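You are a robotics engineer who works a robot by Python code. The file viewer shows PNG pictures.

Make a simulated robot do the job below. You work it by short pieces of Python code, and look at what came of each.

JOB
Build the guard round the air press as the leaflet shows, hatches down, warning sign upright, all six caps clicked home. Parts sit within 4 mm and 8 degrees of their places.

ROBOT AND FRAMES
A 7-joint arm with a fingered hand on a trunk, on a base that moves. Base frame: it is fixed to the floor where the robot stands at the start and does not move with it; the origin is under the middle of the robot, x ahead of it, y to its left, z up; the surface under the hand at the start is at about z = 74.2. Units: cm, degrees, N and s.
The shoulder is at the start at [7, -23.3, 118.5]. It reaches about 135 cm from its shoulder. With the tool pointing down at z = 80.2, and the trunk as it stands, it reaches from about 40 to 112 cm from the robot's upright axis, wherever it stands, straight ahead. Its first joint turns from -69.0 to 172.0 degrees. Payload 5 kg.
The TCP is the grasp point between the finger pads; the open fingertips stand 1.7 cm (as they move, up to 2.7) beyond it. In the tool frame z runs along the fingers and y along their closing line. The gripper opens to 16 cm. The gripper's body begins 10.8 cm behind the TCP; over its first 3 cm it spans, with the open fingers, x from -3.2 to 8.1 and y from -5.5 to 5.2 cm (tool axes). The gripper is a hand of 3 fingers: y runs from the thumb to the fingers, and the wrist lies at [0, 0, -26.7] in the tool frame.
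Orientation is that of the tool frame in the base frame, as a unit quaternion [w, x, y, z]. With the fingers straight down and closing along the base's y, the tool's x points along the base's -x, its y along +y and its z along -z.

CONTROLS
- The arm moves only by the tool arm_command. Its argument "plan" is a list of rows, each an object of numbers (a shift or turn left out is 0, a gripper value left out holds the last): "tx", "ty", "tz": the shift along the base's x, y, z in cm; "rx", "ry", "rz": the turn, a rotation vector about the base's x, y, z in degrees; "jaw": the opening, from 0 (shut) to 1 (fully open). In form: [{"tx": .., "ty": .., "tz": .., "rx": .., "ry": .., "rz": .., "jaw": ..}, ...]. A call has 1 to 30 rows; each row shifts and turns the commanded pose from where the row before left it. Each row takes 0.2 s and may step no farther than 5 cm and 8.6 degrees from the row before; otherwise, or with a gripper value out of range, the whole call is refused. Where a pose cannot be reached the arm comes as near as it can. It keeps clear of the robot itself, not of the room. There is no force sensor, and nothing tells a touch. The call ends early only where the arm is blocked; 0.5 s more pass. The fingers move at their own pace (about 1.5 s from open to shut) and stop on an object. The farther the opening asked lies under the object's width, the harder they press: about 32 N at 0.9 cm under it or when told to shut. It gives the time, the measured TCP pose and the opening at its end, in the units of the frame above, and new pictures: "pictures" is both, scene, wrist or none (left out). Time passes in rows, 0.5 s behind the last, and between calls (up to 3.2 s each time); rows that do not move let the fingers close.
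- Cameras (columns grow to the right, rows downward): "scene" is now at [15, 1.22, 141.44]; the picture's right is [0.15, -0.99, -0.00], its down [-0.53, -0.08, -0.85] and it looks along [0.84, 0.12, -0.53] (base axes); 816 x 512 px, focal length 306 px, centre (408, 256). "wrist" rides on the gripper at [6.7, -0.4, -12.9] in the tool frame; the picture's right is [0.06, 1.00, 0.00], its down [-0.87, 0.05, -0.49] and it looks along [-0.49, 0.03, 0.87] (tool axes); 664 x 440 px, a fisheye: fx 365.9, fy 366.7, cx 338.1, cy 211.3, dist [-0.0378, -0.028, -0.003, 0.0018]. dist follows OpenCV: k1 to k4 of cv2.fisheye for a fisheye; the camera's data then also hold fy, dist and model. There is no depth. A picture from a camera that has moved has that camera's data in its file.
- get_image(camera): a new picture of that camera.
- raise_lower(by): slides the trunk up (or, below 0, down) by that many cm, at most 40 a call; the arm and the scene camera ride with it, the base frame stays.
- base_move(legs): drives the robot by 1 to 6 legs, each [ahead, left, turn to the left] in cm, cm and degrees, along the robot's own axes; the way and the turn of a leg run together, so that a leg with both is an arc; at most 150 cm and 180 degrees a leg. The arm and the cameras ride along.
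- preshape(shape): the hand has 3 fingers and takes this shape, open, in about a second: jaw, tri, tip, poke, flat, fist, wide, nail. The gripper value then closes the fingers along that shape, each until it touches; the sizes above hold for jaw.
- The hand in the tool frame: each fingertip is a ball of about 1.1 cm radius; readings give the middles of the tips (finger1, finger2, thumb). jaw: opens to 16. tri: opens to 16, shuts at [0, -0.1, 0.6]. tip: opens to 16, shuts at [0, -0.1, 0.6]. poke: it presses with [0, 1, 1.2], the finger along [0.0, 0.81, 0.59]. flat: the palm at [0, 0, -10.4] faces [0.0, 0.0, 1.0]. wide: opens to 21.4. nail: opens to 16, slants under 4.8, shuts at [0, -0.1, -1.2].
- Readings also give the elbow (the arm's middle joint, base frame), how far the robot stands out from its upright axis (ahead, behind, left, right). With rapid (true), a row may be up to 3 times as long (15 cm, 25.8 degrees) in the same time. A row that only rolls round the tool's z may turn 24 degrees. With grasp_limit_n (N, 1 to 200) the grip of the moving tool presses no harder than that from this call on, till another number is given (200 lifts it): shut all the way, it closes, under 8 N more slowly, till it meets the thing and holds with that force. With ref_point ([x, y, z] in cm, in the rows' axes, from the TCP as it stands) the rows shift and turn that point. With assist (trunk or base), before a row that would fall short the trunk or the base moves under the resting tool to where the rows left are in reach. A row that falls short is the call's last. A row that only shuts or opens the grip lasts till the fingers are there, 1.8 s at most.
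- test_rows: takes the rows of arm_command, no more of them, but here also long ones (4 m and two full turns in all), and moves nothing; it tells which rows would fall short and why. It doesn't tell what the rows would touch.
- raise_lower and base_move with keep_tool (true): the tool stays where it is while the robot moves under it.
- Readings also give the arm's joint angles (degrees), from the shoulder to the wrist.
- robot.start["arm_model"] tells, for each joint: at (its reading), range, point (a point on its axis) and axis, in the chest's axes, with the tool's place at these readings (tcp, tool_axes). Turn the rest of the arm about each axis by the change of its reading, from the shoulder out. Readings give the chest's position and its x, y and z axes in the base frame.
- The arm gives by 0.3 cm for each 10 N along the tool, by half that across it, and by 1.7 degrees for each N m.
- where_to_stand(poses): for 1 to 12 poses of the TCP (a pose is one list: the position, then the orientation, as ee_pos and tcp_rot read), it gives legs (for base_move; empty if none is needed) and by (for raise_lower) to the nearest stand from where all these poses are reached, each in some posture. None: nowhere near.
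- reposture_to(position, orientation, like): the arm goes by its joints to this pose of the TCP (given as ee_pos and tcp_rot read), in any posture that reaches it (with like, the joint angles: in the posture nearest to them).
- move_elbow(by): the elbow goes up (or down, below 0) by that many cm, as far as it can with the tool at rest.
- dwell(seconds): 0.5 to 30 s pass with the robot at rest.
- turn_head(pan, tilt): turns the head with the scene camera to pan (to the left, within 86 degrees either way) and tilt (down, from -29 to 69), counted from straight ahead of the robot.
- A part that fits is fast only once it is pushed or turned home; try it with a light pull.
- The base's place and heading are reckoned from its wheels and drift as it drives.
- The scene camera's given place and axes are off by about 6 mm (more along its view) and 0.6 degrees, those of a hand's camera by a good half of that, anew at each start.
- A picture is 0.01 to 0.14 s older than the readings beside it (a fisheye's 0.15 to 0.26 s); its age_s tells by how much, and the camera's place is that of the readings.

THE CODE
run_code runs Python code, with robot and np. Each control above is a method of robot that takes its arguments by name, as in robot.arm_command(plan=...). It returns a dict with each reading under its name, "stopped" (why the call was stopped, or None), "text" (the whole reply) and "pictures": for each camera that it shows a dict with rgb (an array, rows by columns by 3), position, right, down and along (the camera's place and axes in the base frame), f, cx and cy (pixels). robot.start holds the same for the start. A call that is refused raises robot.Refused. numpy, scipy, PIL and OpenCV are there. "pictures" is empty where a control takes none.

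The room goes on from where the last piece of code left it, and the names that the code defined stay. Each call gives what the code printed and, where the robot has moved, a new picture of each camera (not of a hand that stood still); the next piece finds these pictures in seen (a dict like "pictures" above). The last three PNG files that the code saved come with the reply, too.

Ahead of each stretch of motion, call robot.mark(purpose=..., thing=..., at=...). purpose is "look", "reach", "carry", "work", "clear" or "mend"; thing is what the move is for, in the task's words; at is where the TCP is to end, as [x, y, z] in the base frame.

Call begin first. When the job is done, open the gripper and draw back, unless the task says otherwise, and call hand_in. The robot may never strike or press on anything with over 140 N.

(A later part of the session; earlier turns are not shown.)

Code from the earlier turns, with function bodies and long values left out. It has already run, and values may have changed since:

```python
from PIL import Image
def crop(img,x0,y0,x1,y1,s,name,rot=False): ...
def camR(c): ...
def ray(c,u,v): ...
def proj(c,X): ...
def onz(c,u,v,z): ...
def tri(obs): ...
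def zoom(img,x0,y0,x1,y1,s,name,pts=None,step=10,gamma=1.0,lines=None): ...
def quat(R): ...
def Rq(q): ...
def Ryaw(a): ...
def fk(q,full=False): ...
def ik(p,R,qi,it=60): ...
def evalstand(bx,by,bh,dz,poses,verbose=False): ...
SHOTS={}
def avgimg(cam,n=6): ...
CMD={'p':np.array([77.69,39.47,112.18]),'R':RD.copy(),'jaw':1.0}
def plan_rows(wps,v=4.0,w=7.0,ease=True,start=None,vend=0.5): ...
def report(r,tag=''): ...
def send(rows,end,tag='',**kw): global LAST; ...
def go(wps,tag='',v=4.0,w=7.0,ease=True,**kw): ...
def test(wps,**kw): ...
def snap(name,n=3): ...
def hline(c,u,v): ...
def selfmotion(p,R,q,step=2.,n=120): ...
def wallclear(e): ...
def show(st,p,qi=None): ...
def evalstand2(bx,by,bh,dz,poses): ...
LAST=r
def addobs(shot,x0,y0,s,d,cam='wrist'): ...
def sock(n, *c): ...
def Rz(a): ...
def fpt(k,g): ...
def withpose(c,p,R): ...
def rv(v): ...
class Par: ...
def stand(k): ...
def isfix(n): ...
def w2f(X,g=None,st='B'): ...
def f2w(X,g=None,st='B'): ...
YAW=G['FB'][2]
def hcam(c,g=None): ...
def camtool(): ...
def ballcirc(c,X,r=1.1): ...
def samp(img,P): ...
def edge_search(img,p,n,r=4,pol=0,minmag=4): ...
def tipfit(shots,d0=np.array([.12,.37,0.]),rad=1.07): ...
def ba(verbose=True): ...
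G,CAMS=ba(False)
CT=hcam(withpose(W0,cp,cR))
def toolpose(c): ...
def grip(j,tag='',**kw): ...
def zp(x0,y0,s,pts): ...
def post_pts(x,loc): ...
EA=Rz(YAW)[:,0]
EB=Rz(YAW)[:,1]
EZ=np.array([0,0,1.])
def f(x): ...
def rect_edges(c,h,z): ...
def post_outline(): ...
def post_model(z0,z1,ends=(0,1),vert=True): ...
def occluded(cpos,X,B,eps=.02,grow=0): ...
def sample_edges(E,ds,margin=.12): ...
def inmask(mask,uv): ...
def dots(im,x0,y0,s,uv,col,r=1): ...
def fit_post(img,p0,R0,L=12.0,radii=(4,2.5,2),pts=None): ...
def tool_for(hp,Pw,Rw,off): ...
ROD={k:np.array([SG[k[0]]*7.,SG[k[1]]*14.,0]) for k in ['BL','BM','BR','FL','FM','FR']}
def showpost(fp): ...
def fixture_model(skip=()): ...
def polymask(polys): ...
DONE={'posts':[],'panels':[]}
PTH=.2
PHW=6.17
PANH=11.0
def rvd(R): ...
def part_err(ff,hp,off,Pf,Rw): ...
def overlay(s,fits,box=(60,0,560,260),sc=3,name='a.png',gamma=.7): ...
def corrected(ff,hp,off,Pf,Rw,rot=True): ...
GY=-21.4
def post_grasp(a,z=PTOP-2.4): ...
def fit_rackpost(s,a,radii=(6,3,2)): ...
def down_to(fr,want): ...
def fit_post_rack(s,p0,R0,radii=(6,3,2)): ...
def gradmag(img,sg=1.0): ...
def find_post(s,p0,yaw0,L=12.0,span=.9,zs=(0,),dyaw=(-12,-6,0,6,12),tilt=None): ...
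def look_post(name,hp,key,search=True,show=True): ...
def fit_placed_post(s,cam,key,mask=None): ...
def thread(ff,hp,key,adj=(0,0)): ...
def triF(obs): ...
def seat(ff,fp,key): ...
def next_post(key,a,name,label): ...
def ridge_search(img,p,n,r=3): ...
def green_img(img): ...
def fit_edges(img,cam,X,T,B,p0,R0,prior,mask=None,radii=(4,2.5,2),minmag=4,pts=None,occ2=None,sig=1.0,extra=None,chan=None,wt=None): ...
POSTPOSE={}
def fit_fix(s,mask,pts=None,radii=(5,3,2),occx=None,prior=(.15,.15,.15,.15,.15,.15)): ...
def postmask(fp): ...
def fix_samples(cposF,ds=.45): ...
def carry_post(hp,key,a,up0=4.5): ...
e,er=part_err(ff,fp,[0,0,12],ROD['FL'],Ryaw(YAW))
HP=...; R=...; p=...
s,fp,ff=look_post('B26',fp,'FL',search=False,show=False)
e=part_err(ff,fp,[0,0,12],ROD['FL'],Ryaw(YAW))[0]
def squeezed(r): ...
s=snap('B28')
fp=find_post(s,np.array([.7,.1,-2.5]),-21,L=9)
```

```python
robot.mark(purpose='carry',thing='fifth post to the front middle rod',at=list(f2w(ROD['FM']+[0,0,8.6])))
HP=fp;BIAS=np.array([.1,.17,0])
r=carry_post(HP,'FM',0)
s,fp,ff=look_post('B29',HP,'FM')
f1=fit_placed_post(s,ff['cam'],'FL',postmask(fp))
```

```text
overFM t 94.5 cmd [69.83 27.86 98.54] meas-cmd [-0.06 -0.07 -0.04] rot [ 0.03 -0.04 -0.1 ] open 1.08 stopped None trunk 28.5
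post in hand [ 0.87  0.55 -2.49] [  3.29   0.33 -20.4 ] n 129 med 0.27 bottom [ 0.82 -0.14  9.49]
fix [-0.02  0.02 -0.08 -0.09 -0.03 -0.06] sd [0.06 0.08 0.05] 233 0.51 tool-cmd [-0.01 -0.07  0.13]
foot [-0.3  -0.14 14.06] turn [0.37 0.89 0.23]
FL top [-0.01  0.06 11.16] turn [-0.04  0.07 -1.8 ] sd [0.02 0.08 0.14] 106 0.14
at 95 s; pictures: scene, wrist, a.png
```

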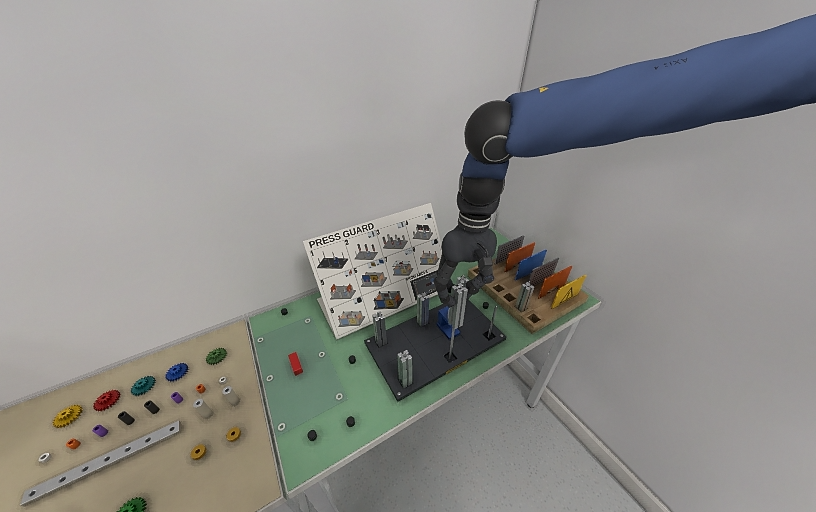

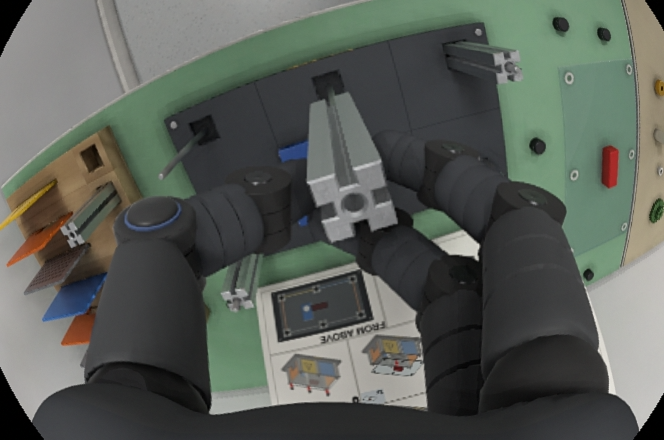

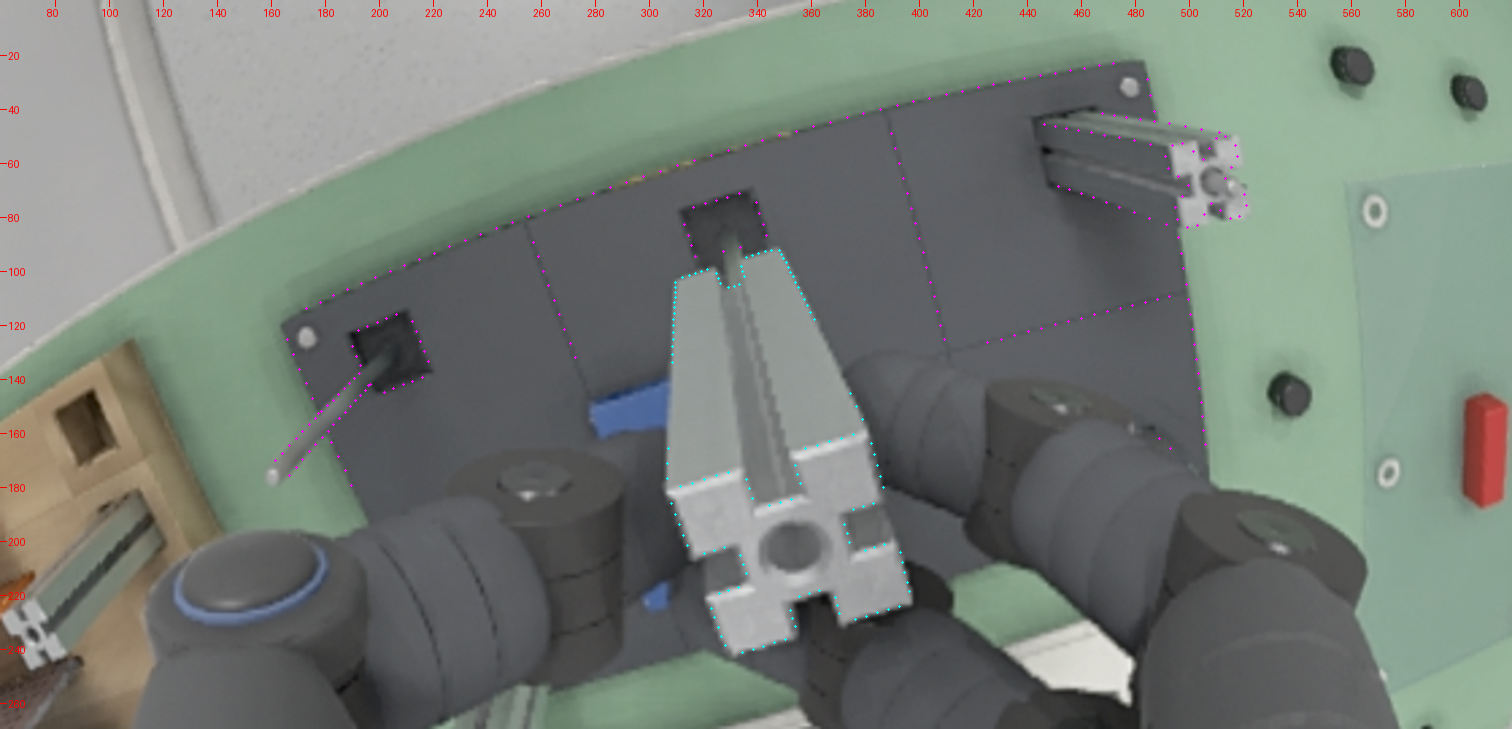

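```python
POSTPOSE['FL']=-1.8
def align_thread(ff,hp,key,n1,n2):
    p,R=corrected(ff,hp,[0,0,12],ROD[key]+[0,0,13.15],Ryaw(YAW))
    go([(p,R,None)],'align'+key,v=.7,w=2.5,ease=False)
    s,fp,ff=look_post(n1,hp,key,search=False,show=False)
    e,er=part_err(ff,fp,[0,0,12],ROD[key],Ryaw(YAW))
    assert np.abs(e[:2]).max()<.3 and np.abs(er).max()<1.5
    p,R=corrected(ff,fp,[0,0,12],ROD[key]+[e[0]*.2,e[1]*.2,12.9],Ryaw(YAW),rot=False)
    go([(p,None,None),(p-2*EZ,None,None)],'thread'+key,v=.45,ease=False)
    s,fp2,ff=look_post(n2,fp,key,search=False,show=False)
    e,er=part_err(ff,fp2,[0,0,12],ROD[key],Ryaw(YAW))
    assert e[2]<11.5 and abs(fp2['p'][2]-fp['p'][2])<.2 and np.abs(e[:2]).max()<.25 and fp2['med']<.45
    return s,fp2,ff
s,fp,ff=align_thread(ff,fp,'FM','B30','B31')
r=seat(ff,fp,'FM')
s,fp,ff=look_post('B32',fp,'FM',search=False,show=False)
```

```text
alignFM t 95.2 cmd [69.95 28.08 97.64] meas-cmd [0.12 0.03 0.14] rot [-0.02  0.24  0.11] open 1.08 stopped None trunk 28.5
post in hand [ 0.87  0.55 -2.49] [  3.34   0.32 -20.24] n 129 med 0.28 bottom [ 0.81 -0.15  9.49]
fix [ 0.01 -0.02 -0.21 -0.1   0.   -0.12] sd [0.06 0.08 0.06] 229 0.57 tool-cmd [-0.08 -0.01  0.23]
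foot [-0.14  0.06 13.26] turn [0.04 0.47 0.  ]
threadFM t 96.7 cmd [70.07 28.04 95.29] meas-cmd [ 0.05 -0.08  0.16] rot [-0.02  0.24  0.11] open 1.13 stopped None trunk 28.5
post in hand [ 0.84  0.56 -2.55] [  3.8    1.21 -20.41] n 129 med 0.3 bottom [ 0.95 -0.26  9.42]
fix [-0.05 -0.02 -0.22 -0.13  0.02  0.02] sd [0.05 0.07 0.05] 225 0.52 tool-cmd [0.1  0.08 0.26]
foot [ 0.01  0.01 10.99] turn [-0.29  1.32  0.31]
seatFM t 98.9 cmd [69.93 27.99 83.34] meas-cmd [0.01 0.21 0.46] rot [-0.04  0.12  0.11] open 1.13 stopped None trunk 28.5
post in hand [ 0.89  0.52 -2.53] [  3.41  -0.12 -20.38] n 128 med 0.33 bottom [ 0.74 -0.17  9.45]
fix [ 0.01  0.09 -0.05  0.   -0.18 -0.08] sd [0.03 0.06 0.03] 177 0.63 tool-cmd [0.05 0.13 0.35]
foot [ 0.02  0.03 -0.88] turn [-0.2   0.07  0.26]
at 99 s; pictures: scene, wrist
```

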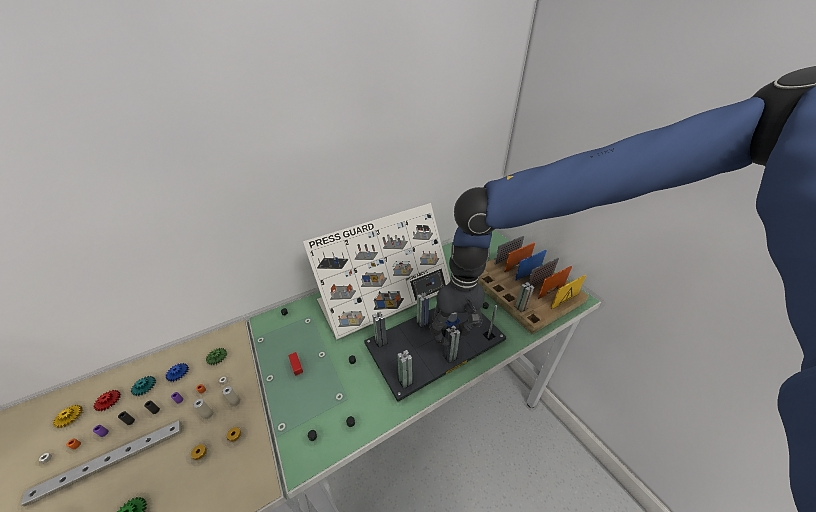

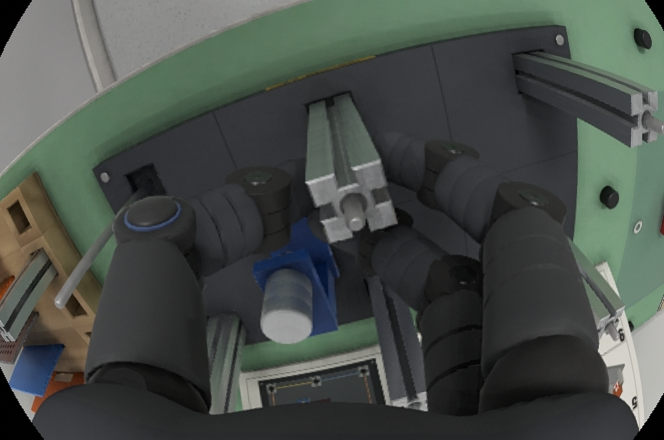

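```python
s,fp=next_post('FM',-5,'B33','sixth post')
if not squeezed(LAST):
    for i in range(3):
        r=send([dict(jaw=0)]*2,{},'hold');print(r['fingertips'])
        if squeezed(r): break
    s=snap('B34');fp=find_post(s,np.array([.7,.1,-2.5]),-21,L=9);showpost(fp)
```

```text
rel t 100.4 cmd [69.93 27.99 83.34] meas-cmd [-0.01  0.25  0.22] rot [0.09 0.22 0.12] open 4.44 stopped None trunk 28.5
pre t 102.9 cmd [75.65  0.16 90.25] meas-cmd [0.15 0.24 0.06] rot [ 0.23 -0.03 -0.14] open 4.46 stopped None trunk 28.5
wall 27.045948415942515
rack post [0.61 0.14 4.07] [0.79 0.02 4.11] [  0.25  -0.06 -21.  ] 76 0.24336633243104064
down t 104.1 cmd [75.57  0.03 83.64] meas-cmd [0.21 0.3  0.14] rot [ 0.01  0.11 -0.03] open 4.46 stopped None trunk 28.5
grip t 106.4 cmd [75.57  0.03 83.64] meas-cmd [0.21 0.26 0.1 ] rot [ 0.    0.   -0.03] open 1.24 stopped None trunk 28.5
[[1.53, 2.27, 0.53], [-1.5, 0.52, 0.47], [0.07, -1.68, 0.34]]
post in hand [ 0.8   0.13 -2.46] [ -0.32   0.43 -19.91] n 105 med 0.43 bottom [0.9  0.18 9.54]
[-0.07  2.24  3.01]
[-2.32 -0.43  2.91]
[-0.09 -1.97  2.79]
hold t 107.2 cmd [75.57  0.03 83.64] meas-cmd [0.21 0.28 0.09] rot [ 0.13  0.1  -0.03] open 1.04 stopped None trunk 28.5
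[[1.46, 2.42, 0.6], [-1.56, -0.17, 0.19], [0.01, -1.39, 0.37]]
post in hand [ 1.03  0.58 -2.62] [  2.37   1.24 -20.71] n 99 med 0.42 bottom [1.19 0.05 9.37]
at 107 s; pictures: scene, wrist, a.png
```

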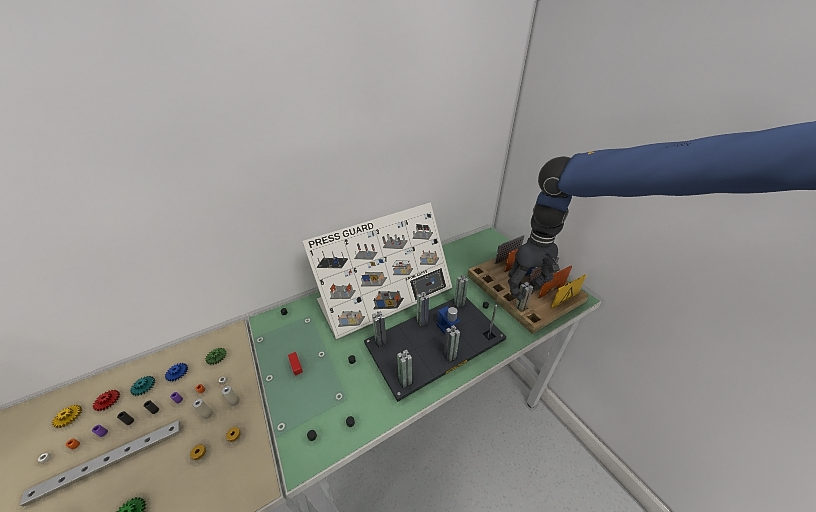

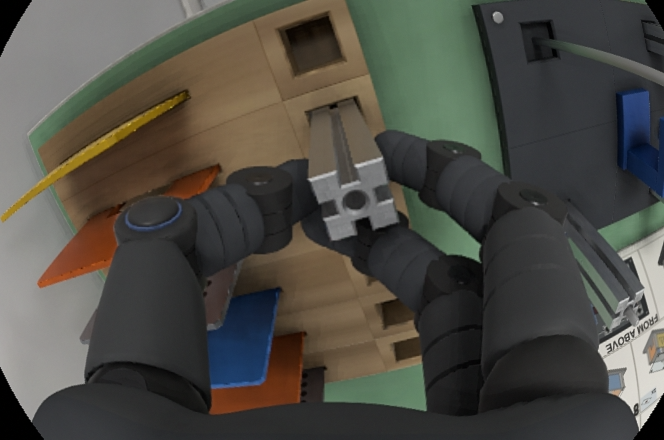

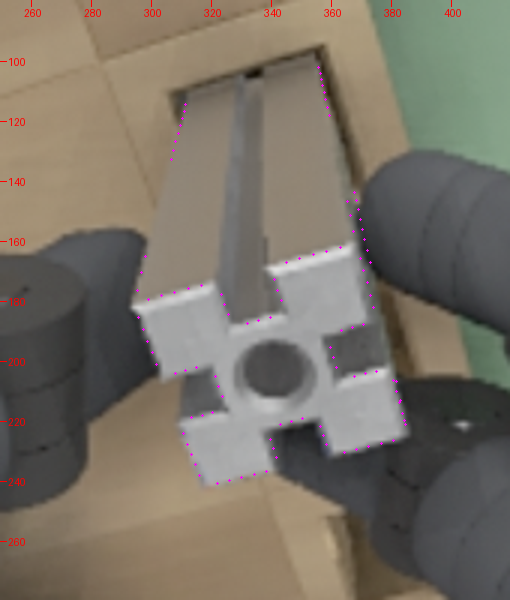

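```python
robot.mark(purpose='carry',thing='sixth post to the front right rod',at=list(f2w(ROD['FR']+[0,0,8.6])))
HP=fp;BIAS=np.array([.05,.1,0.1])
r=carry_post(HP,'FR',-5)
s,fp,ff=look_post('B35',HP,'FR')
f1=fit_placed_post(s,ff['cam'],'FM',postmask(fp));f2=fit_placed_post(s,ff['cam'],'FL',postmask(fp))
```

```text
overFR t 109.5 cmd [71.96 13.93 98.32] meas-cmd [0.05 0.03 0.25] rot [-0.05 -0.19  0.07] open 0.88 stopped None trunk 28.5
post in hand [ 0.97  0.6  -2.5 ] [  3.28  -0.73 -19.8 ] n 129 med 0.29 bottom [ 0.71 -0.04  9.48]
fix [0.05 0.06 0.13 0.01 0.06 0.12] sd [0.07 0.07 0.07] 349 0.58 tool-cmd [ 0.03 -0.04 -0.02]
foot [ 0.41 -0.39 13.68] turn [-1.25 -1.93 -0.93]
FM top [ 0.02  0.04 11.16] turn [-0.03 -0.04 -0.02] sd [0.02 0.07 0.13] 105 0.12
FL top [ 0.01  0.02 11.18] turn [ 0.09  0.14 -2.35] sd [0.02 0.09 0.09] 107 0.25
at 110 s; pictures: scene, wrist, a.png
```

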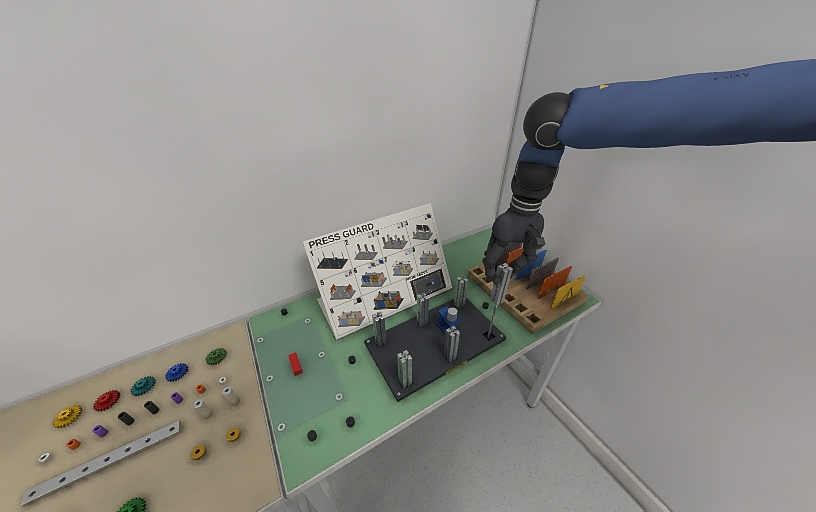

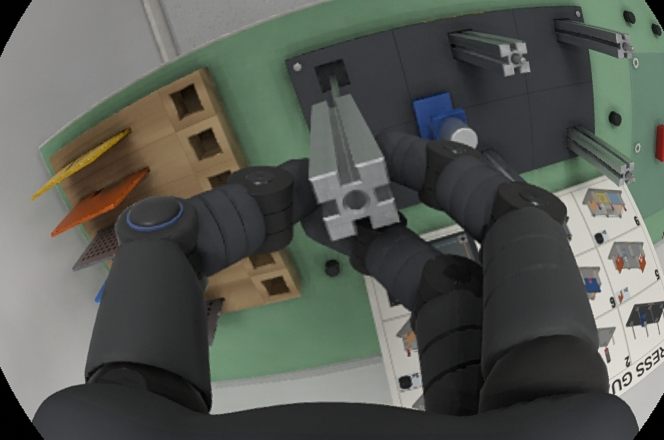

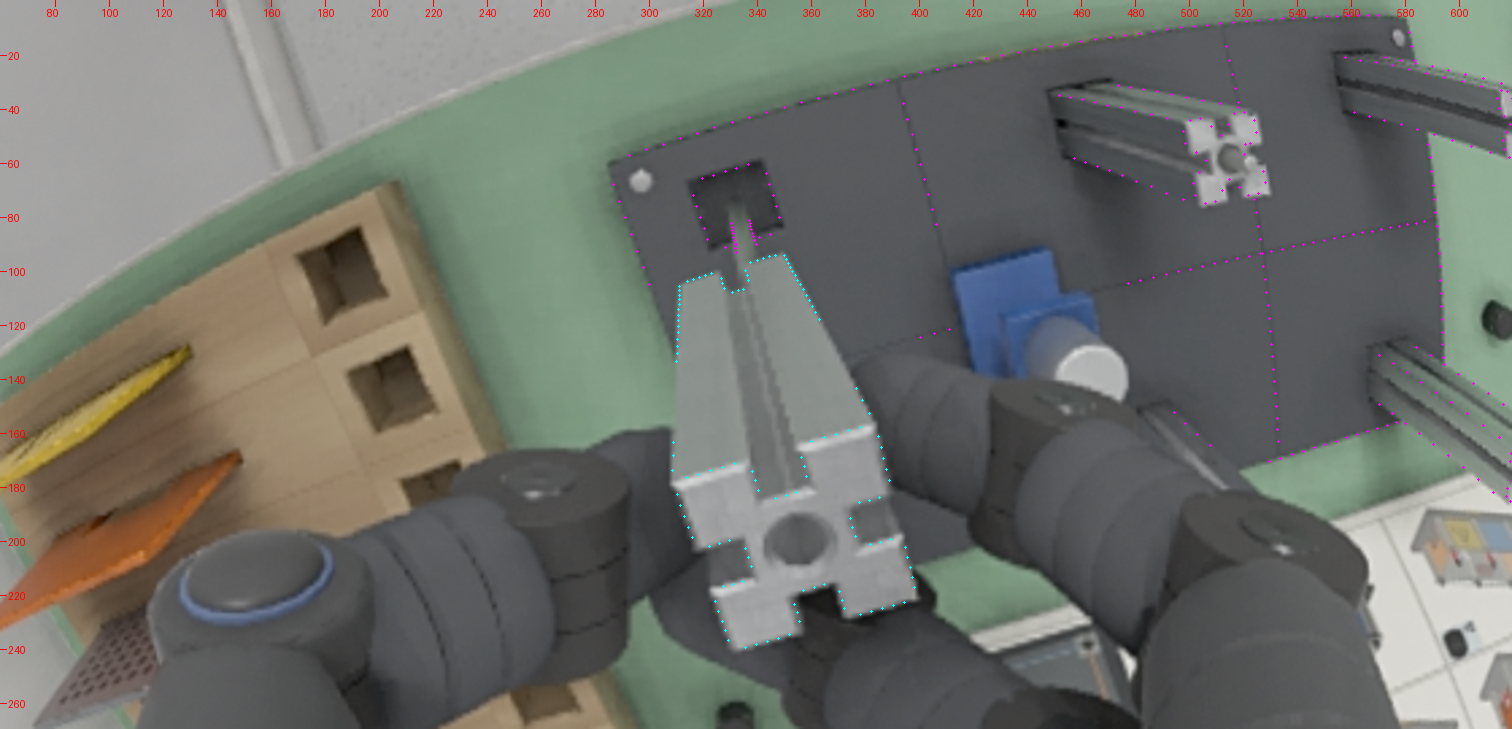

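```python
POSTPOSE.update(FM=0,FL=-2.1)
for PTOP in (11.0,11.1,11.3,11.2):
    ff=fit_fix(s,postmask(fp));print(PTOP,ff['n'],ff['med'],[(ch,np.median(np.abs(ff['res'][ff['chan']==ch])).round(2)) for ch in range(3)],part_err(ff,fp,[0,0,12],ROD['FR'],Ryaw(YAW))[0])
s,fp,ff=align_thread(ff,fp,'FR','B36','B37')
def seat(ff,fp,key):
    e,er=part_err(ff,fp,[0,0,12],ROD[key],Ryaw(YAW))
    eg,_=part_err(ff,fp,[0,0,3],ROD[key],Ryaw(YAW))
    d=-(eg[:2]-e[:2])*.7-e[:2]*.5;d=np.clip(d,-.15,.15)
    p=CMD['p']+d[0]*EA+d[1]*EB;h=e[2]+.85
    rows1,e1=plan_rows([(p-1.5*EZ,None,None),(p-(h-1.6)*EZ,None,None)],v=2.2)
    rows2,e2=plan_rows([(p-h*EZ,None,None)],v=.6,ease=False,start=e1)
    return send(rows1+rows2,e2,'seat'+key)
r=seat(ff,fp,'FR')
s,fp,ff=look_post('B38',fp,'FR',search=False,show=False)
```

```text
11.0 349 0.5750082095059774 [(0, np.float64(0.56)), (1, np.float64(0.78)), (2, np.float64(0.28))] [ 0.41 -0.39 13.68]
11.1 349 0.4697519399571303 [(0, np.float64(0.44)), (1, np.float64(0.79)), (2, np.float64(0.26))] [ 0.41 -0.39 13.67]
11.3 350 0.37659029286845447 [(0, np.float64(0.26)), (1, np.float64(0.58)), (2, np.float64(0.23))] [ 0.41 -0.4  13.79]
11.2 351 0.43728485275079715 [(0, np.float64(0.32)), (1, np.float64(0.75)), (2, np.float64(0.25))] [ 0.42 -0.39 13.71]
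alignFR t 110.3 cmd [71.84 14.11 97.73] meas-cmd [0.   0.16 0.14] rot [-0.13 -0.28  0.  ] open 0.88 stopped None trunk 28.5
post in hand [ 0.97  0.6  -2.51] [  3.29  -0.64 -19.85] n 129 med 0.28 bottom [ 0.72 -0.05  9.47]
fix [-0.1   0.2  -0.02 -0.02 -0.03  0.16] sd [0.06 0.06 0.06] 322 0.28 tool-cmd [0.11 0.04 0.09]
foot [ 0.1   0.06 13.23] turn [-0.   -0.16  0.11]
threadFR t 112.0 cmd [71.76 14.05 95.4 ] meas-cmd [0.02 0.28 0.04] rot [0.02 0.05 0.13] open 0.86 stopped None trunk 28.5
post in hand [ 0.99  0.66 -2.52] [  4.25  -0.74 -20.07] n 129 med 0.26 bottom [ 0.69 -0.19  9.45]
fix [-0.04  0.17 -0.06 -0.1   0.02  0.14] sd [0.06 0.06 0.05] 303 0.31 tool-cmd [0.05 0.1  0.12]
foot [-0.11 -0.04 10.96] turn [-0.79  0.36  0.36]
seatFR t 114.1 cmd [71.79 13.99 83.59] meas-cmd [0.05 0.02 0.28] rot [0.14 0.15 0.01] open 0.86 stopped None trunk 28.5
post in hand [ 0.98  0.61 -2.48] [  3.29  -1.22 -20.22] n 129 med 0.39 bottom [ 0.61 -0.02  9.5 ]
fix [ 0.11  0.14 -0.18 -0.13 -0.08  0.11] sd [0.04 0.05 0.04] 183 0.51 tool-cmd [-0.03 -0.    0.4 ]
foot [-0.08 -0.04 -0.62] turn [ 0.19 -0.15  0.44]
at 114 s; pictures: scene, wrist
```

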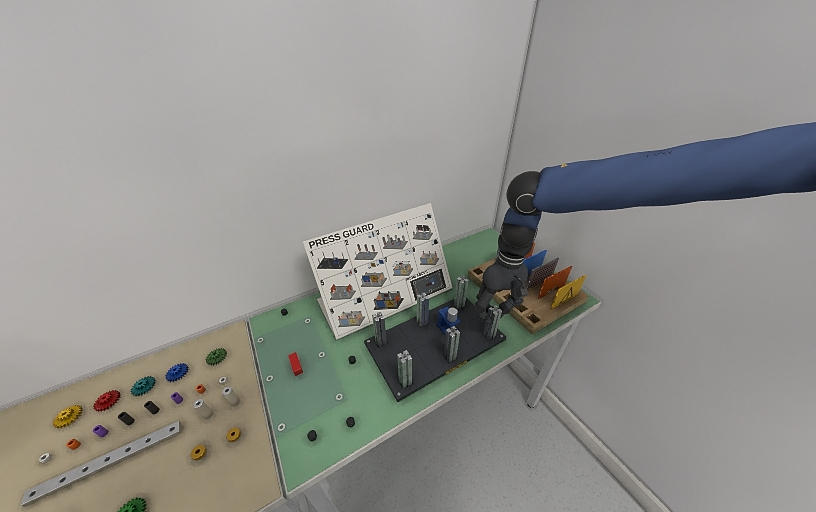

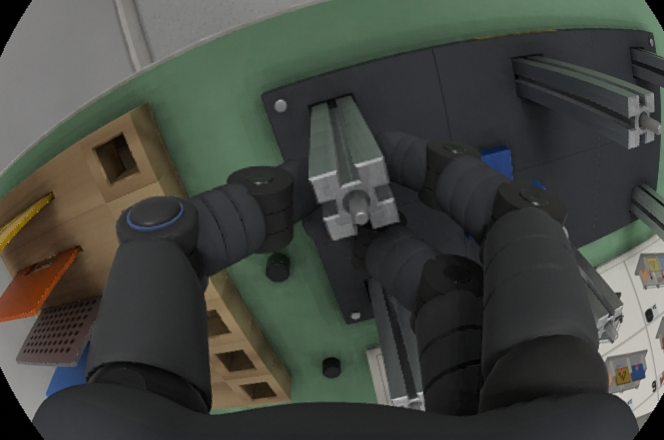

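```python
def onx(u,v,x):
    d=ray(CT,u,v);return CT['position']+d*(x-CT['position'][0])/d[0]
for nm,pp in {'B1 (4.6)':dict(f1=[(475,150.5),(547,203)],f2=[(458,221)],th=[(214,175),(118,219)]),'B2 (1.4)':dict(f1=[(439,146),(522,192)],f2=[(423,217.5)],th=[(248,175.5),(147,213)])}.items():
    for w in (1.0,1.2,1.4):
        print(nm,w,[onx(*q,1.5+w) for q in pp['f1']],[onx(*q,-1.5+w) for q in pp['f2']],[onx(*q,w) for q in pp['th']])
zoom(SHOTS['B9']['scene']['rgb'],450,180,530,270,10,'a.png',gamma=.6)
zoom(SHOTS['B15']['scene']['rgb'],385,195,465,295,10,'b.png',gamma=.6)
```

```text
B1 (4.6) 1.0 [array([ 2.5 ,  5.21, -0.67]), array([ 2.5 ,  6.2 , -4.85])] [array([-0.5 ,  5.05, -0.95])] [array([ 1.  , -4.72, -1.04]), array([ 1.  , -7.08, -4.63])]
B1 (4.6) 1.2 [array([ 2.7 ,  4.93, -1.3 ]), array([ 2.7 ,  5.87, -5.27])] [array([-0.3 ,  4.89, -1.3 ])] [array([ 1.2 , -4.56, -1.49]), array([ 1.2 , -6.84, -4.94])]
B1 (4.6) 1.4 [array([ 2.9 ,  4.65, -1.92]), array([ 2.9 ,  5.54, -5.69])] [array([-0.1 ,  4.74, -1.65])] [array([ 1.4 , -4.41, -1.93]), array([ 1.4 , -6.6 , -5.25])]
B2 (1.4) 1.0 [array([ 2.5 ,  3.73, -0.6 ]), array([ 2.5 ,  5.56, -4.22])] [array([-0.5 ,  3.55, -0.81])] [array([ 1.  , -3.37, -0.98]), array([ 1.  , -6.16, -4.14])]
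B2 (1.4) 1.2 [array([ 2.7 ,  3.52, -1.23]), array([ 2.7 ,  5.27, -4.67])] [array([-0.3 ,  3.44, -1.16])] [array([ 1.2 , -3.27, -1.42]), array([ 1.2 , -5.95, -4.47])]
B2 (1.4) 1.4 [array([ 2.9 ,  3.32, -1.86]), array([ 2.9 ,  4.97, -5.12])] [array([-0.1 ,  3.32, -1.52])] [array([ 1.4 , -3.16, -1.86]), array([ 1.4 , -5.75, -4.8 ])]
at 114 s; pictures: a.png, b.png
```

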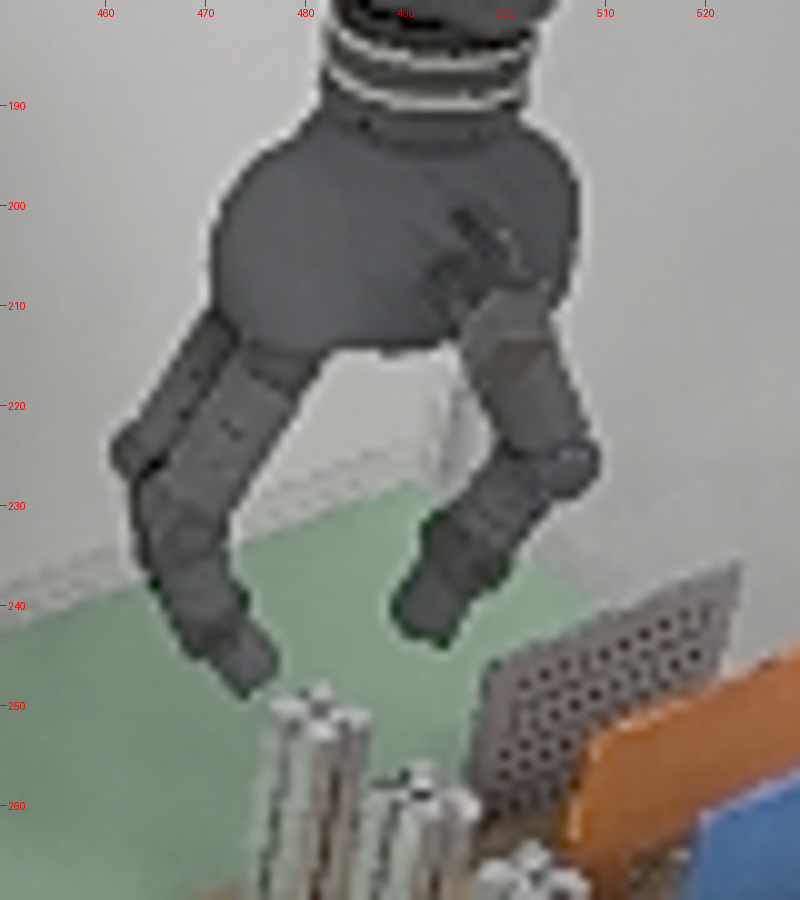

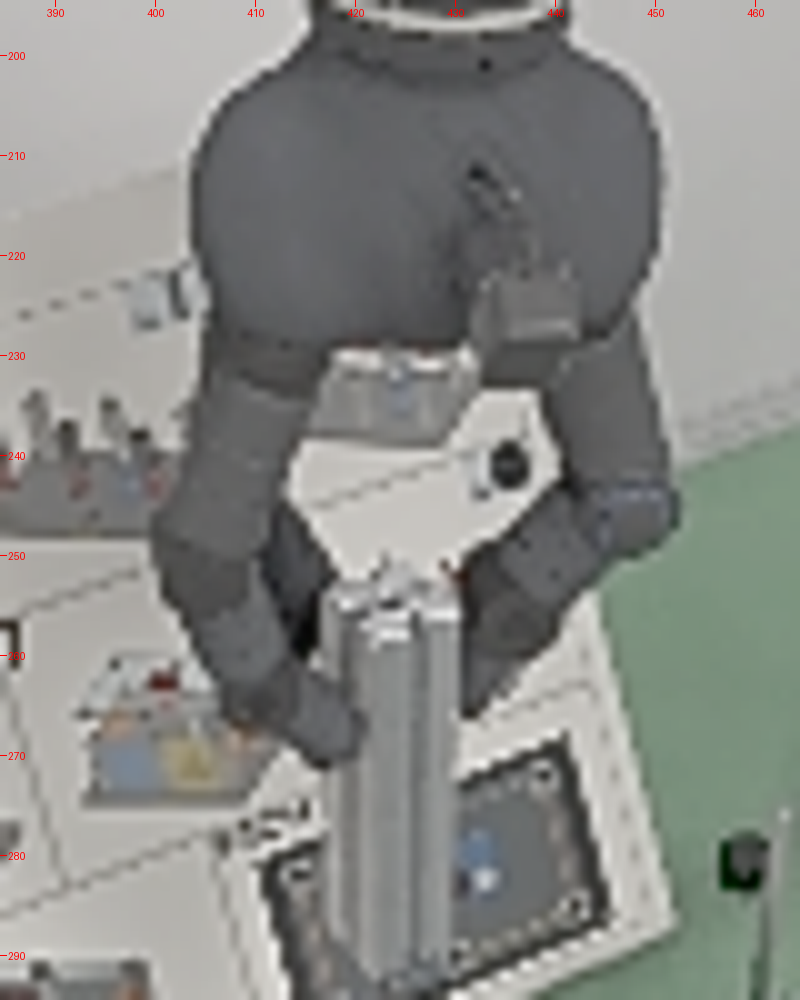

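```python
THK=1.4
def fixture_model(skip=()):
    E=rect_edges((0,0),(10,18),0)+rect_edges((0,0),(10,18),-THK)
    for k,c in ROD.items():
        if k not in skip: E+=rect_edges(c,(1.395,1.395),0)
    return E,[(np.array([0,0,-THK/2]),np.array([10,18,THK/2]))]
sets=[('B19',['BL','BM']),('B29',['BL','BM','BR','FL']),('B32',['BL','BM','BR','FL']),('B36',['BL','BM','BR','FL','FM']),('B38',['BL','BM','BR','FL','FM'])]
mk=postmask(fp);sv=list(DONE['posts'])
def score():
    o=[];dz=[]
    for k,d in sets:
        DONE['posts']=d;f=fit_fix(SHOTS[k],mk,radii=(4,2));o.append([np.minimum(np.abs(f['res'][f['chan']==c]),1.5).mean() for c in range(3)]);dz.append(f['x'][2])
    DONE['posts']=list(sv);return np.nanmean(o,0).round(3),np.round(dz,2)
for PTOP in (11.1,11.2,11.3,11.4): print('PTOP',PTOP,*score())
PTOP=11.25
for THK in (0.3,.8,1.2,1.6): print('THK',THK,*score())
THK=1.4
```

```text
PTOP 11.1 [0.48 0.58 0.38] [ 0.06 -0.08 -0.    0.02 -0.11]
PTOP 11.2 [0.43 0.56 0.33] [ 0.01 -0.09 -0.06 -0.01 -0.18]
PTOP 11.3 [0.45 0.5  0.35] [-0.05 -0.12 -0.11 -0.08 -0.27]
PTOP 11.4 [0.53 0.44 0.4 ] [-0.08 -0.14 -0.15 -0.16 -0.37]
THK 0.3 [0.38 0.32 0.26] [-0.02 -0.08 -0.05 -0.02 -0.18]
THK 0.8 [0.38 0.37 0.28] [-0.02 -0.1  -0.07 -0.04 -0.2 ]
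THK 1.2 [0.42 0.47 0.32] [-0.02 -0.1  -0.08 -0.04 -0.22]
THK 1.6 [0.44 0.58 0.34] [-0.02 -0.11 -0.08 -0.05 -0.23]
at 114 s; pictures: none, as the robot has not moved
```

```python
THK=.1;PTOP=11.22
RP=Ryaw(YAW+90);PB=-42.38;PTOPR=10.03;XOFF=-1.5  # panel's middle in the tool's x
def panel_grasp(a,d=.8): return f2w([a,PB,PTOPR-d])-RP@np.array([XOFF,0,0])
pg=panel_grasp(15);print(pg)
p0=CMD['p'].copy();d=pg-p0;d[2]=0;d/=np.linalg.norm(d)
wp=[(p0+6.5*EZ,None,None),(p0+8.5*EZ+3*d,Ryaw(YAW+GY+10),None),(pg+8*EZ-2*d,RP,1.9/16),(pg+5*EZ,RP,None)]
test(wp,v=4.5,w=8)
robot.mark(purpose='clear',thing='post on the front right rod',at=list(CMD['p']+7*EZ))
grip(4.4/16,'rel');DONE['posts'].append('FR')
robot.mark(purpose='reach',thing='first mesh panel',at=list(pg))
r=go(wp,'preM',v=4.5,w=8);print(r['joint angles'],'wall',wallclear(np.array(r['elbow'])),r['fingertips'])
s=snap('B39')
# panel frame: origin at the middle of the top edge, x along it, y across, z down
def panel_model(h=PANH,hw=None,th=None):
    hw=hw or PHW;th=th or PTH;A=np.array
    E=rect_edges((0,0),(hw,th),0)+rect_edges((0,0),(hw,th),h)+[(A([sx*hw,sy*th,0]),A([sx*hw,sy*th,h])) for sx in(-1,1) for sy in(-1,1)]
    return E,[(A([0,0,h/2]),A([hw,th,h/2]))]
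c=hcam(s['wrist']);L=[]
for a in (15,10,5,0):
    E,B=panel_model(8.5)
    for e in E: L.append(proj(c,f2w([a,PB,PTOPR])+np.linspace(e[0],e[1],8)@RP.T))
zoom(s['wrist']['rgb'],230,20,500,340,4,'a.png',lines=L,gamma=.7,step=20)
```

```text
[ 96.9  -11.92  84.38]
18 every row is in reach
fingertips at the last pose, as now bent (base frame): [[94.7, -13.6, 88.9], [97.0, -10.2, 89.2], [98.3, -11.6, 89.2]]
rel t 115.6 cmd [71.79 13.99 83.59] meas-cmd [0.05 0.01 0.23] rot [0.15 0.15 0.13] open 4.47 stopped None trunk 28.5
preM t 120.4 cmd [ 96.9  -11.92  89.38] meas-cmd [0.06 0.17 0.05] rot [0.32 0.02 0.03] open 1.8 stopped None trunk 28.5
[103.1, 27.2, -131.7, 49.2, -69.0, 31.6, -92.2] wall 36.40200836828377 [[1.43, 1.96, 0.62], [-1.42, 1.96, 0.53], [0.03, -2.15, 0.53]]
at 120 s; pictures: scene, wrist, a.png
```

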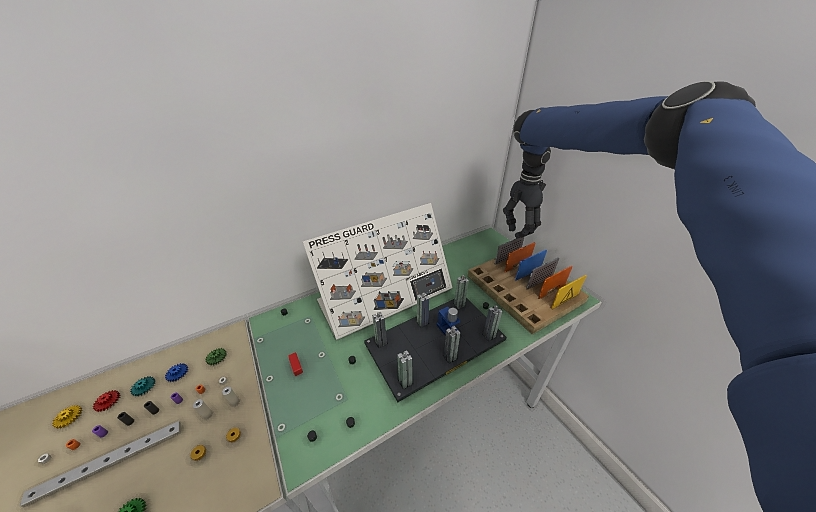

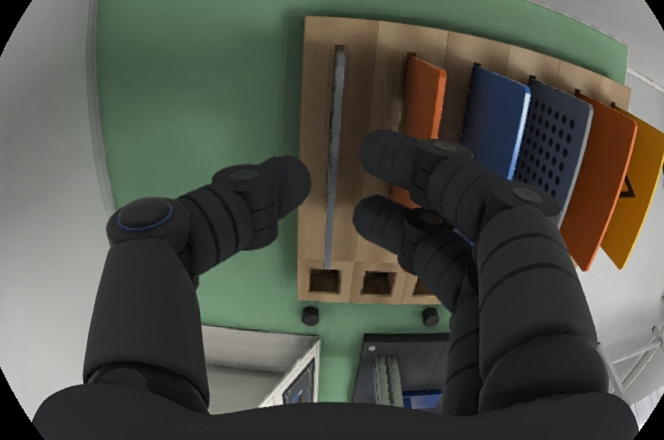

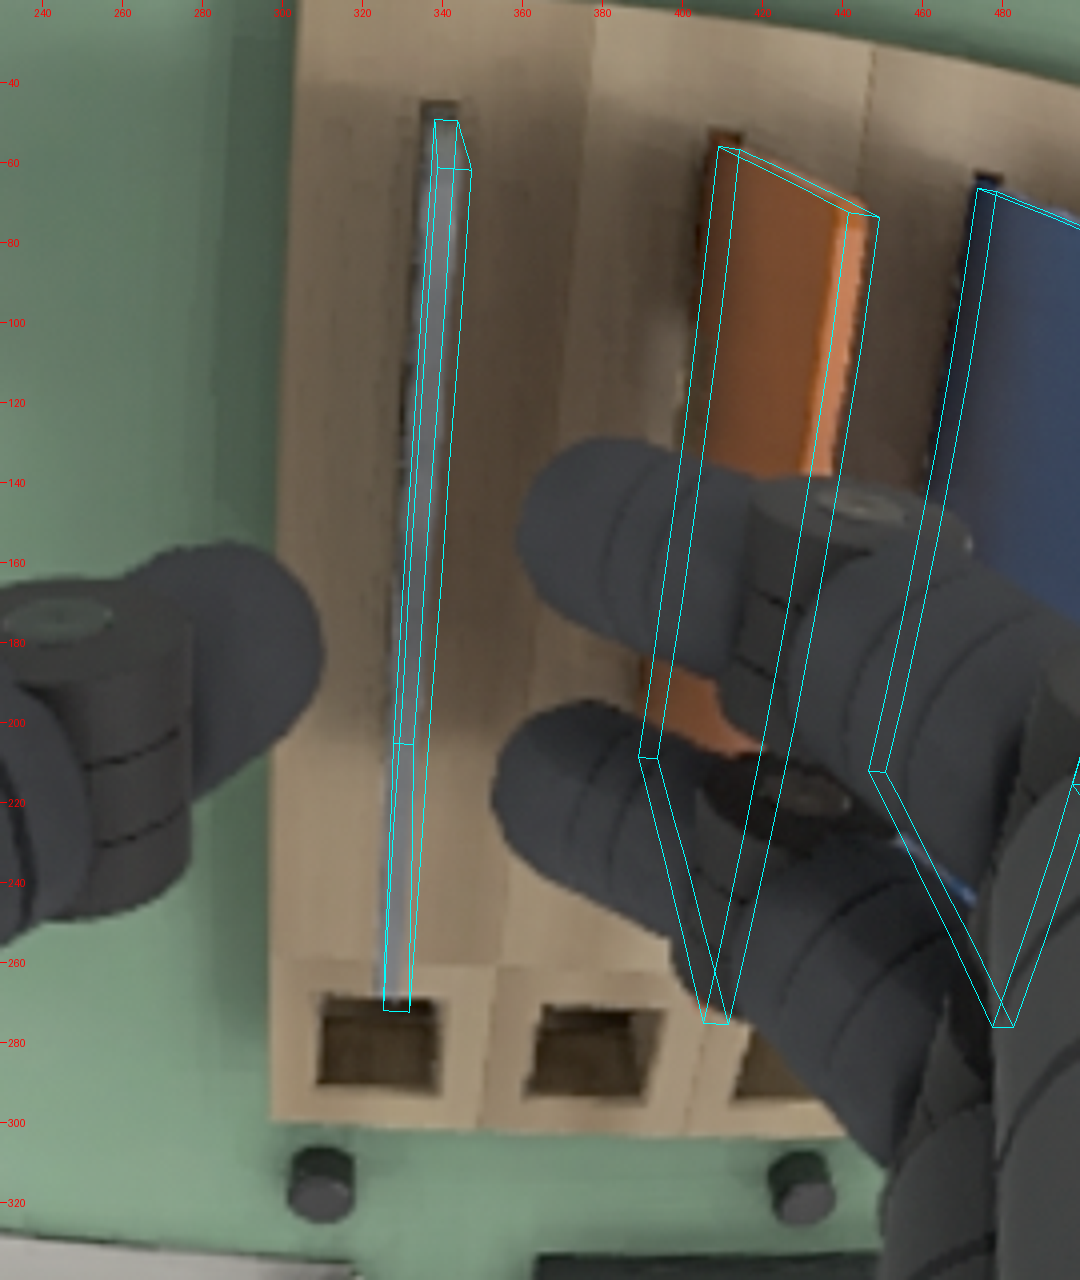

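```python
zoom(s['wrist']['rgb'],440,40,664,280,5.5,'a.png',gamma=.7)
im1=zoom(s['wrist']['rgb'],320,35,360,85,14,None,gamma=.6,step=5);im2=zoom(s['wrist']['rgb'],308,235,348,285,14,None,gamma=.6,step=5)
im=Image.new('RGB',(im1.width*2,im1.height));im.paste(im1,(0,0));im.paste(im2,(im1.width,0));im.save('b.png')
```

```text
at 120 s; pictures: a.png, b.png
```

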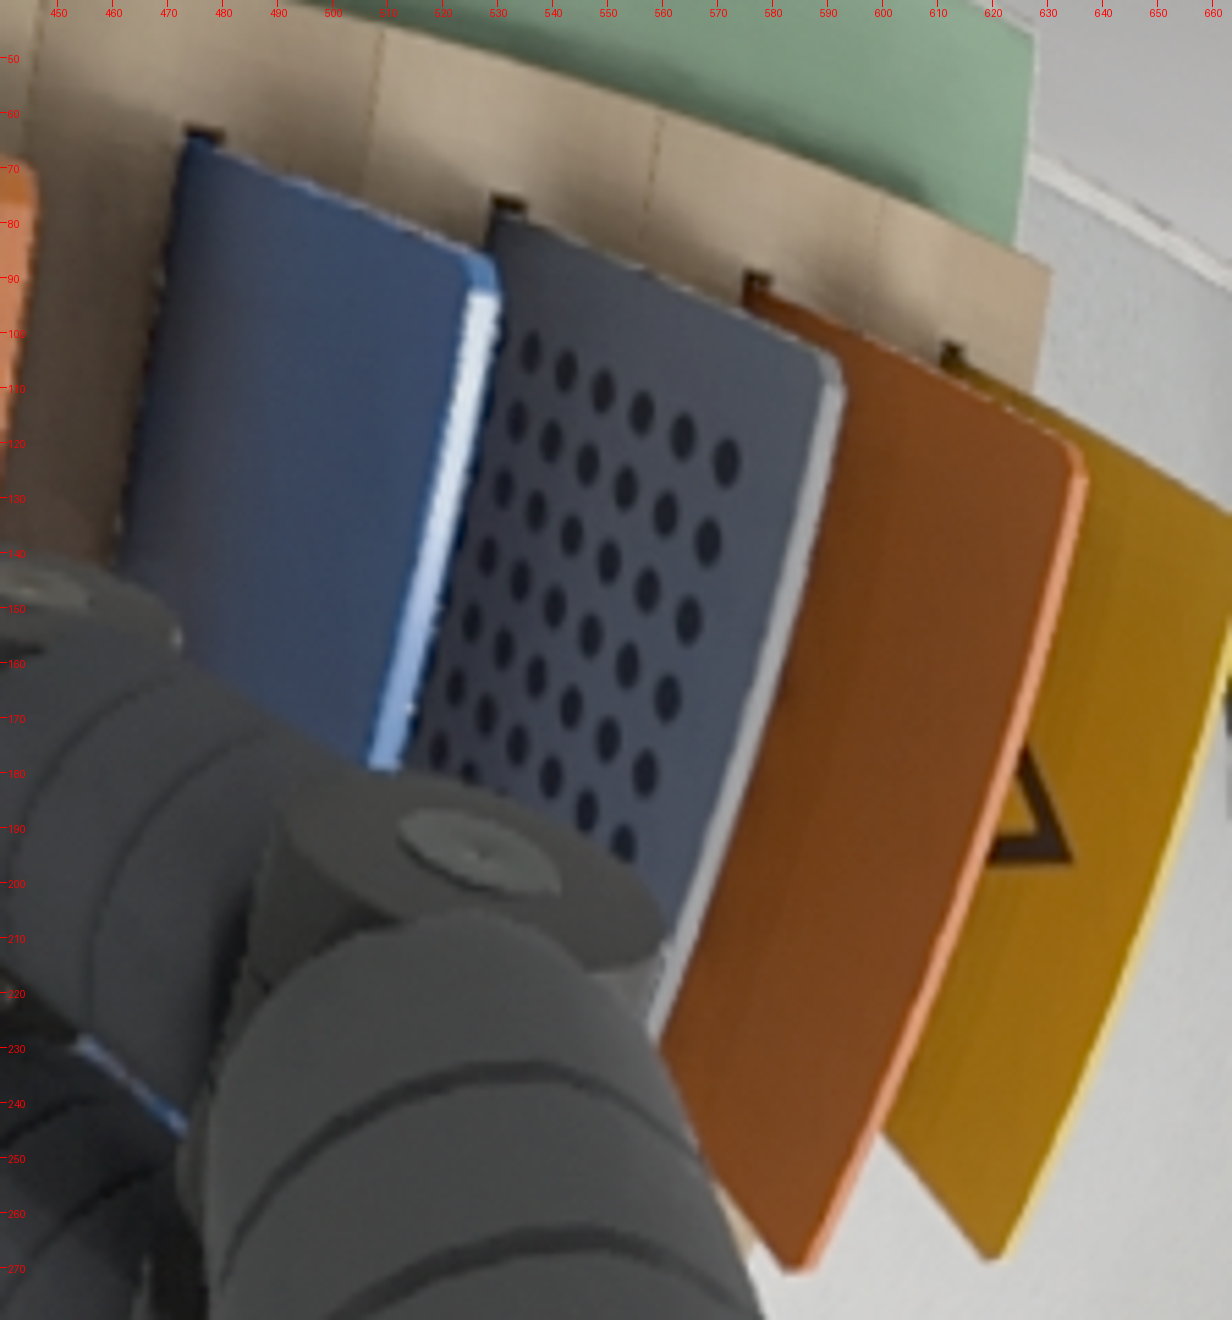

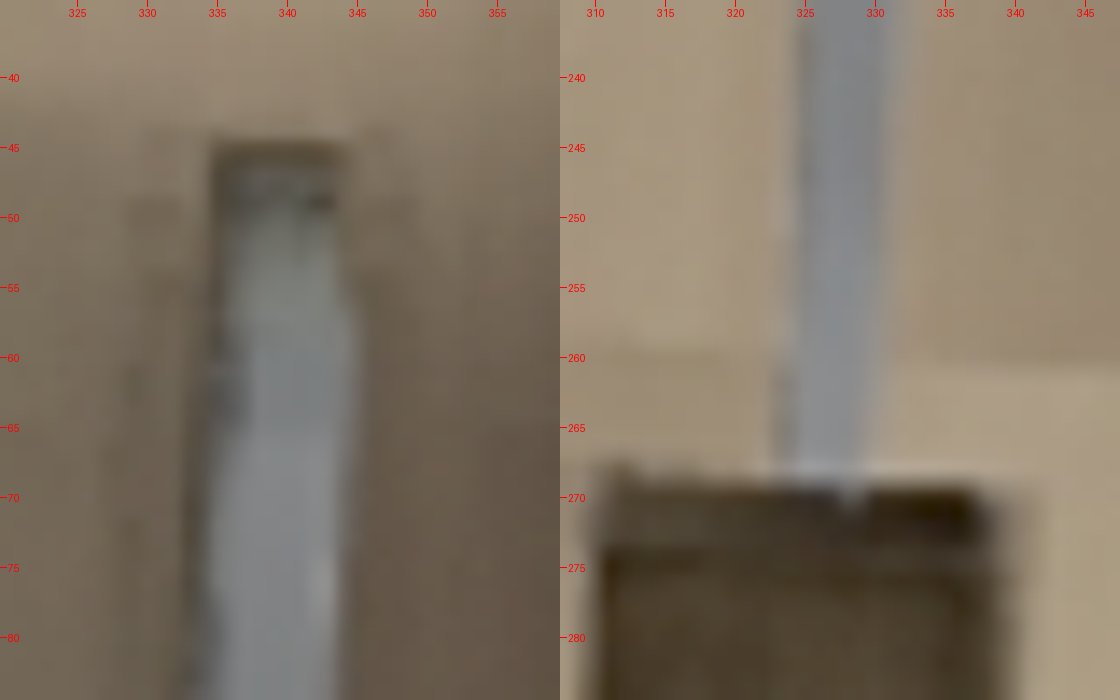

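```python
def panel_edges(hw,th,h,ch=.3,bottom=True):
    A=np.array;E=[]
    for sy in(-1,1):
        E.append((A([-hw+ch,sy*th,0]),A([hw-ch,sy*th,0])))
        for sx in(-1,1): E.append((A([sx*hw,sy*th,ch]),A([sx*hw,sy*th,h-ch])))
        if bottom: E.append((A([-hw+ch,sy*th,h]),A([hw-ch,sy*th,h])))
    return E,[(A([0,0,h/2]),A([hw,th,h/2]))]
# widths from the vertical edges, seen face-on in the scene and hand pictures
for k,a,box in [('B1',-10,(40,95,250,165)),('B2',-10,(0,115,230,210))]:
    c=CAMS.get(k) or hcam(SHOTS[k]['wrist']);L=[]
    E,B=panel_edges(6.2,.2,8.7,bottom=False)
    for e in E: L.append(proj(c,f2w([a,-42.4,PTOPR])+np.linspace(e[0],e[1],12)@RP.T))
    im=zoom(SHOTS[k]['wrist']['rgb'],*box,6.5,None,gamma=.8)
    for l in L: dots(im,box[0],box[1],6.5,l,(0,0,255))
    im.save('a.png' if k=='B1' else 'b.png')
c=hcam(s['wrist']);im=zoom(s['wrist']['rgb'],440,40,664,280,5,None,gamma=.7)
for a in (5,0,-5):
    for e in E: dots(im,440,40,5,proj(c,f2w([a+.12,-42.5,PTOPR])+np.linspace(e[0],e[1],12)@RP.T),(0,255,255))
im.save('c.png')
```

```text
at 120 s; pictures: a.png, b.png, c.png
```

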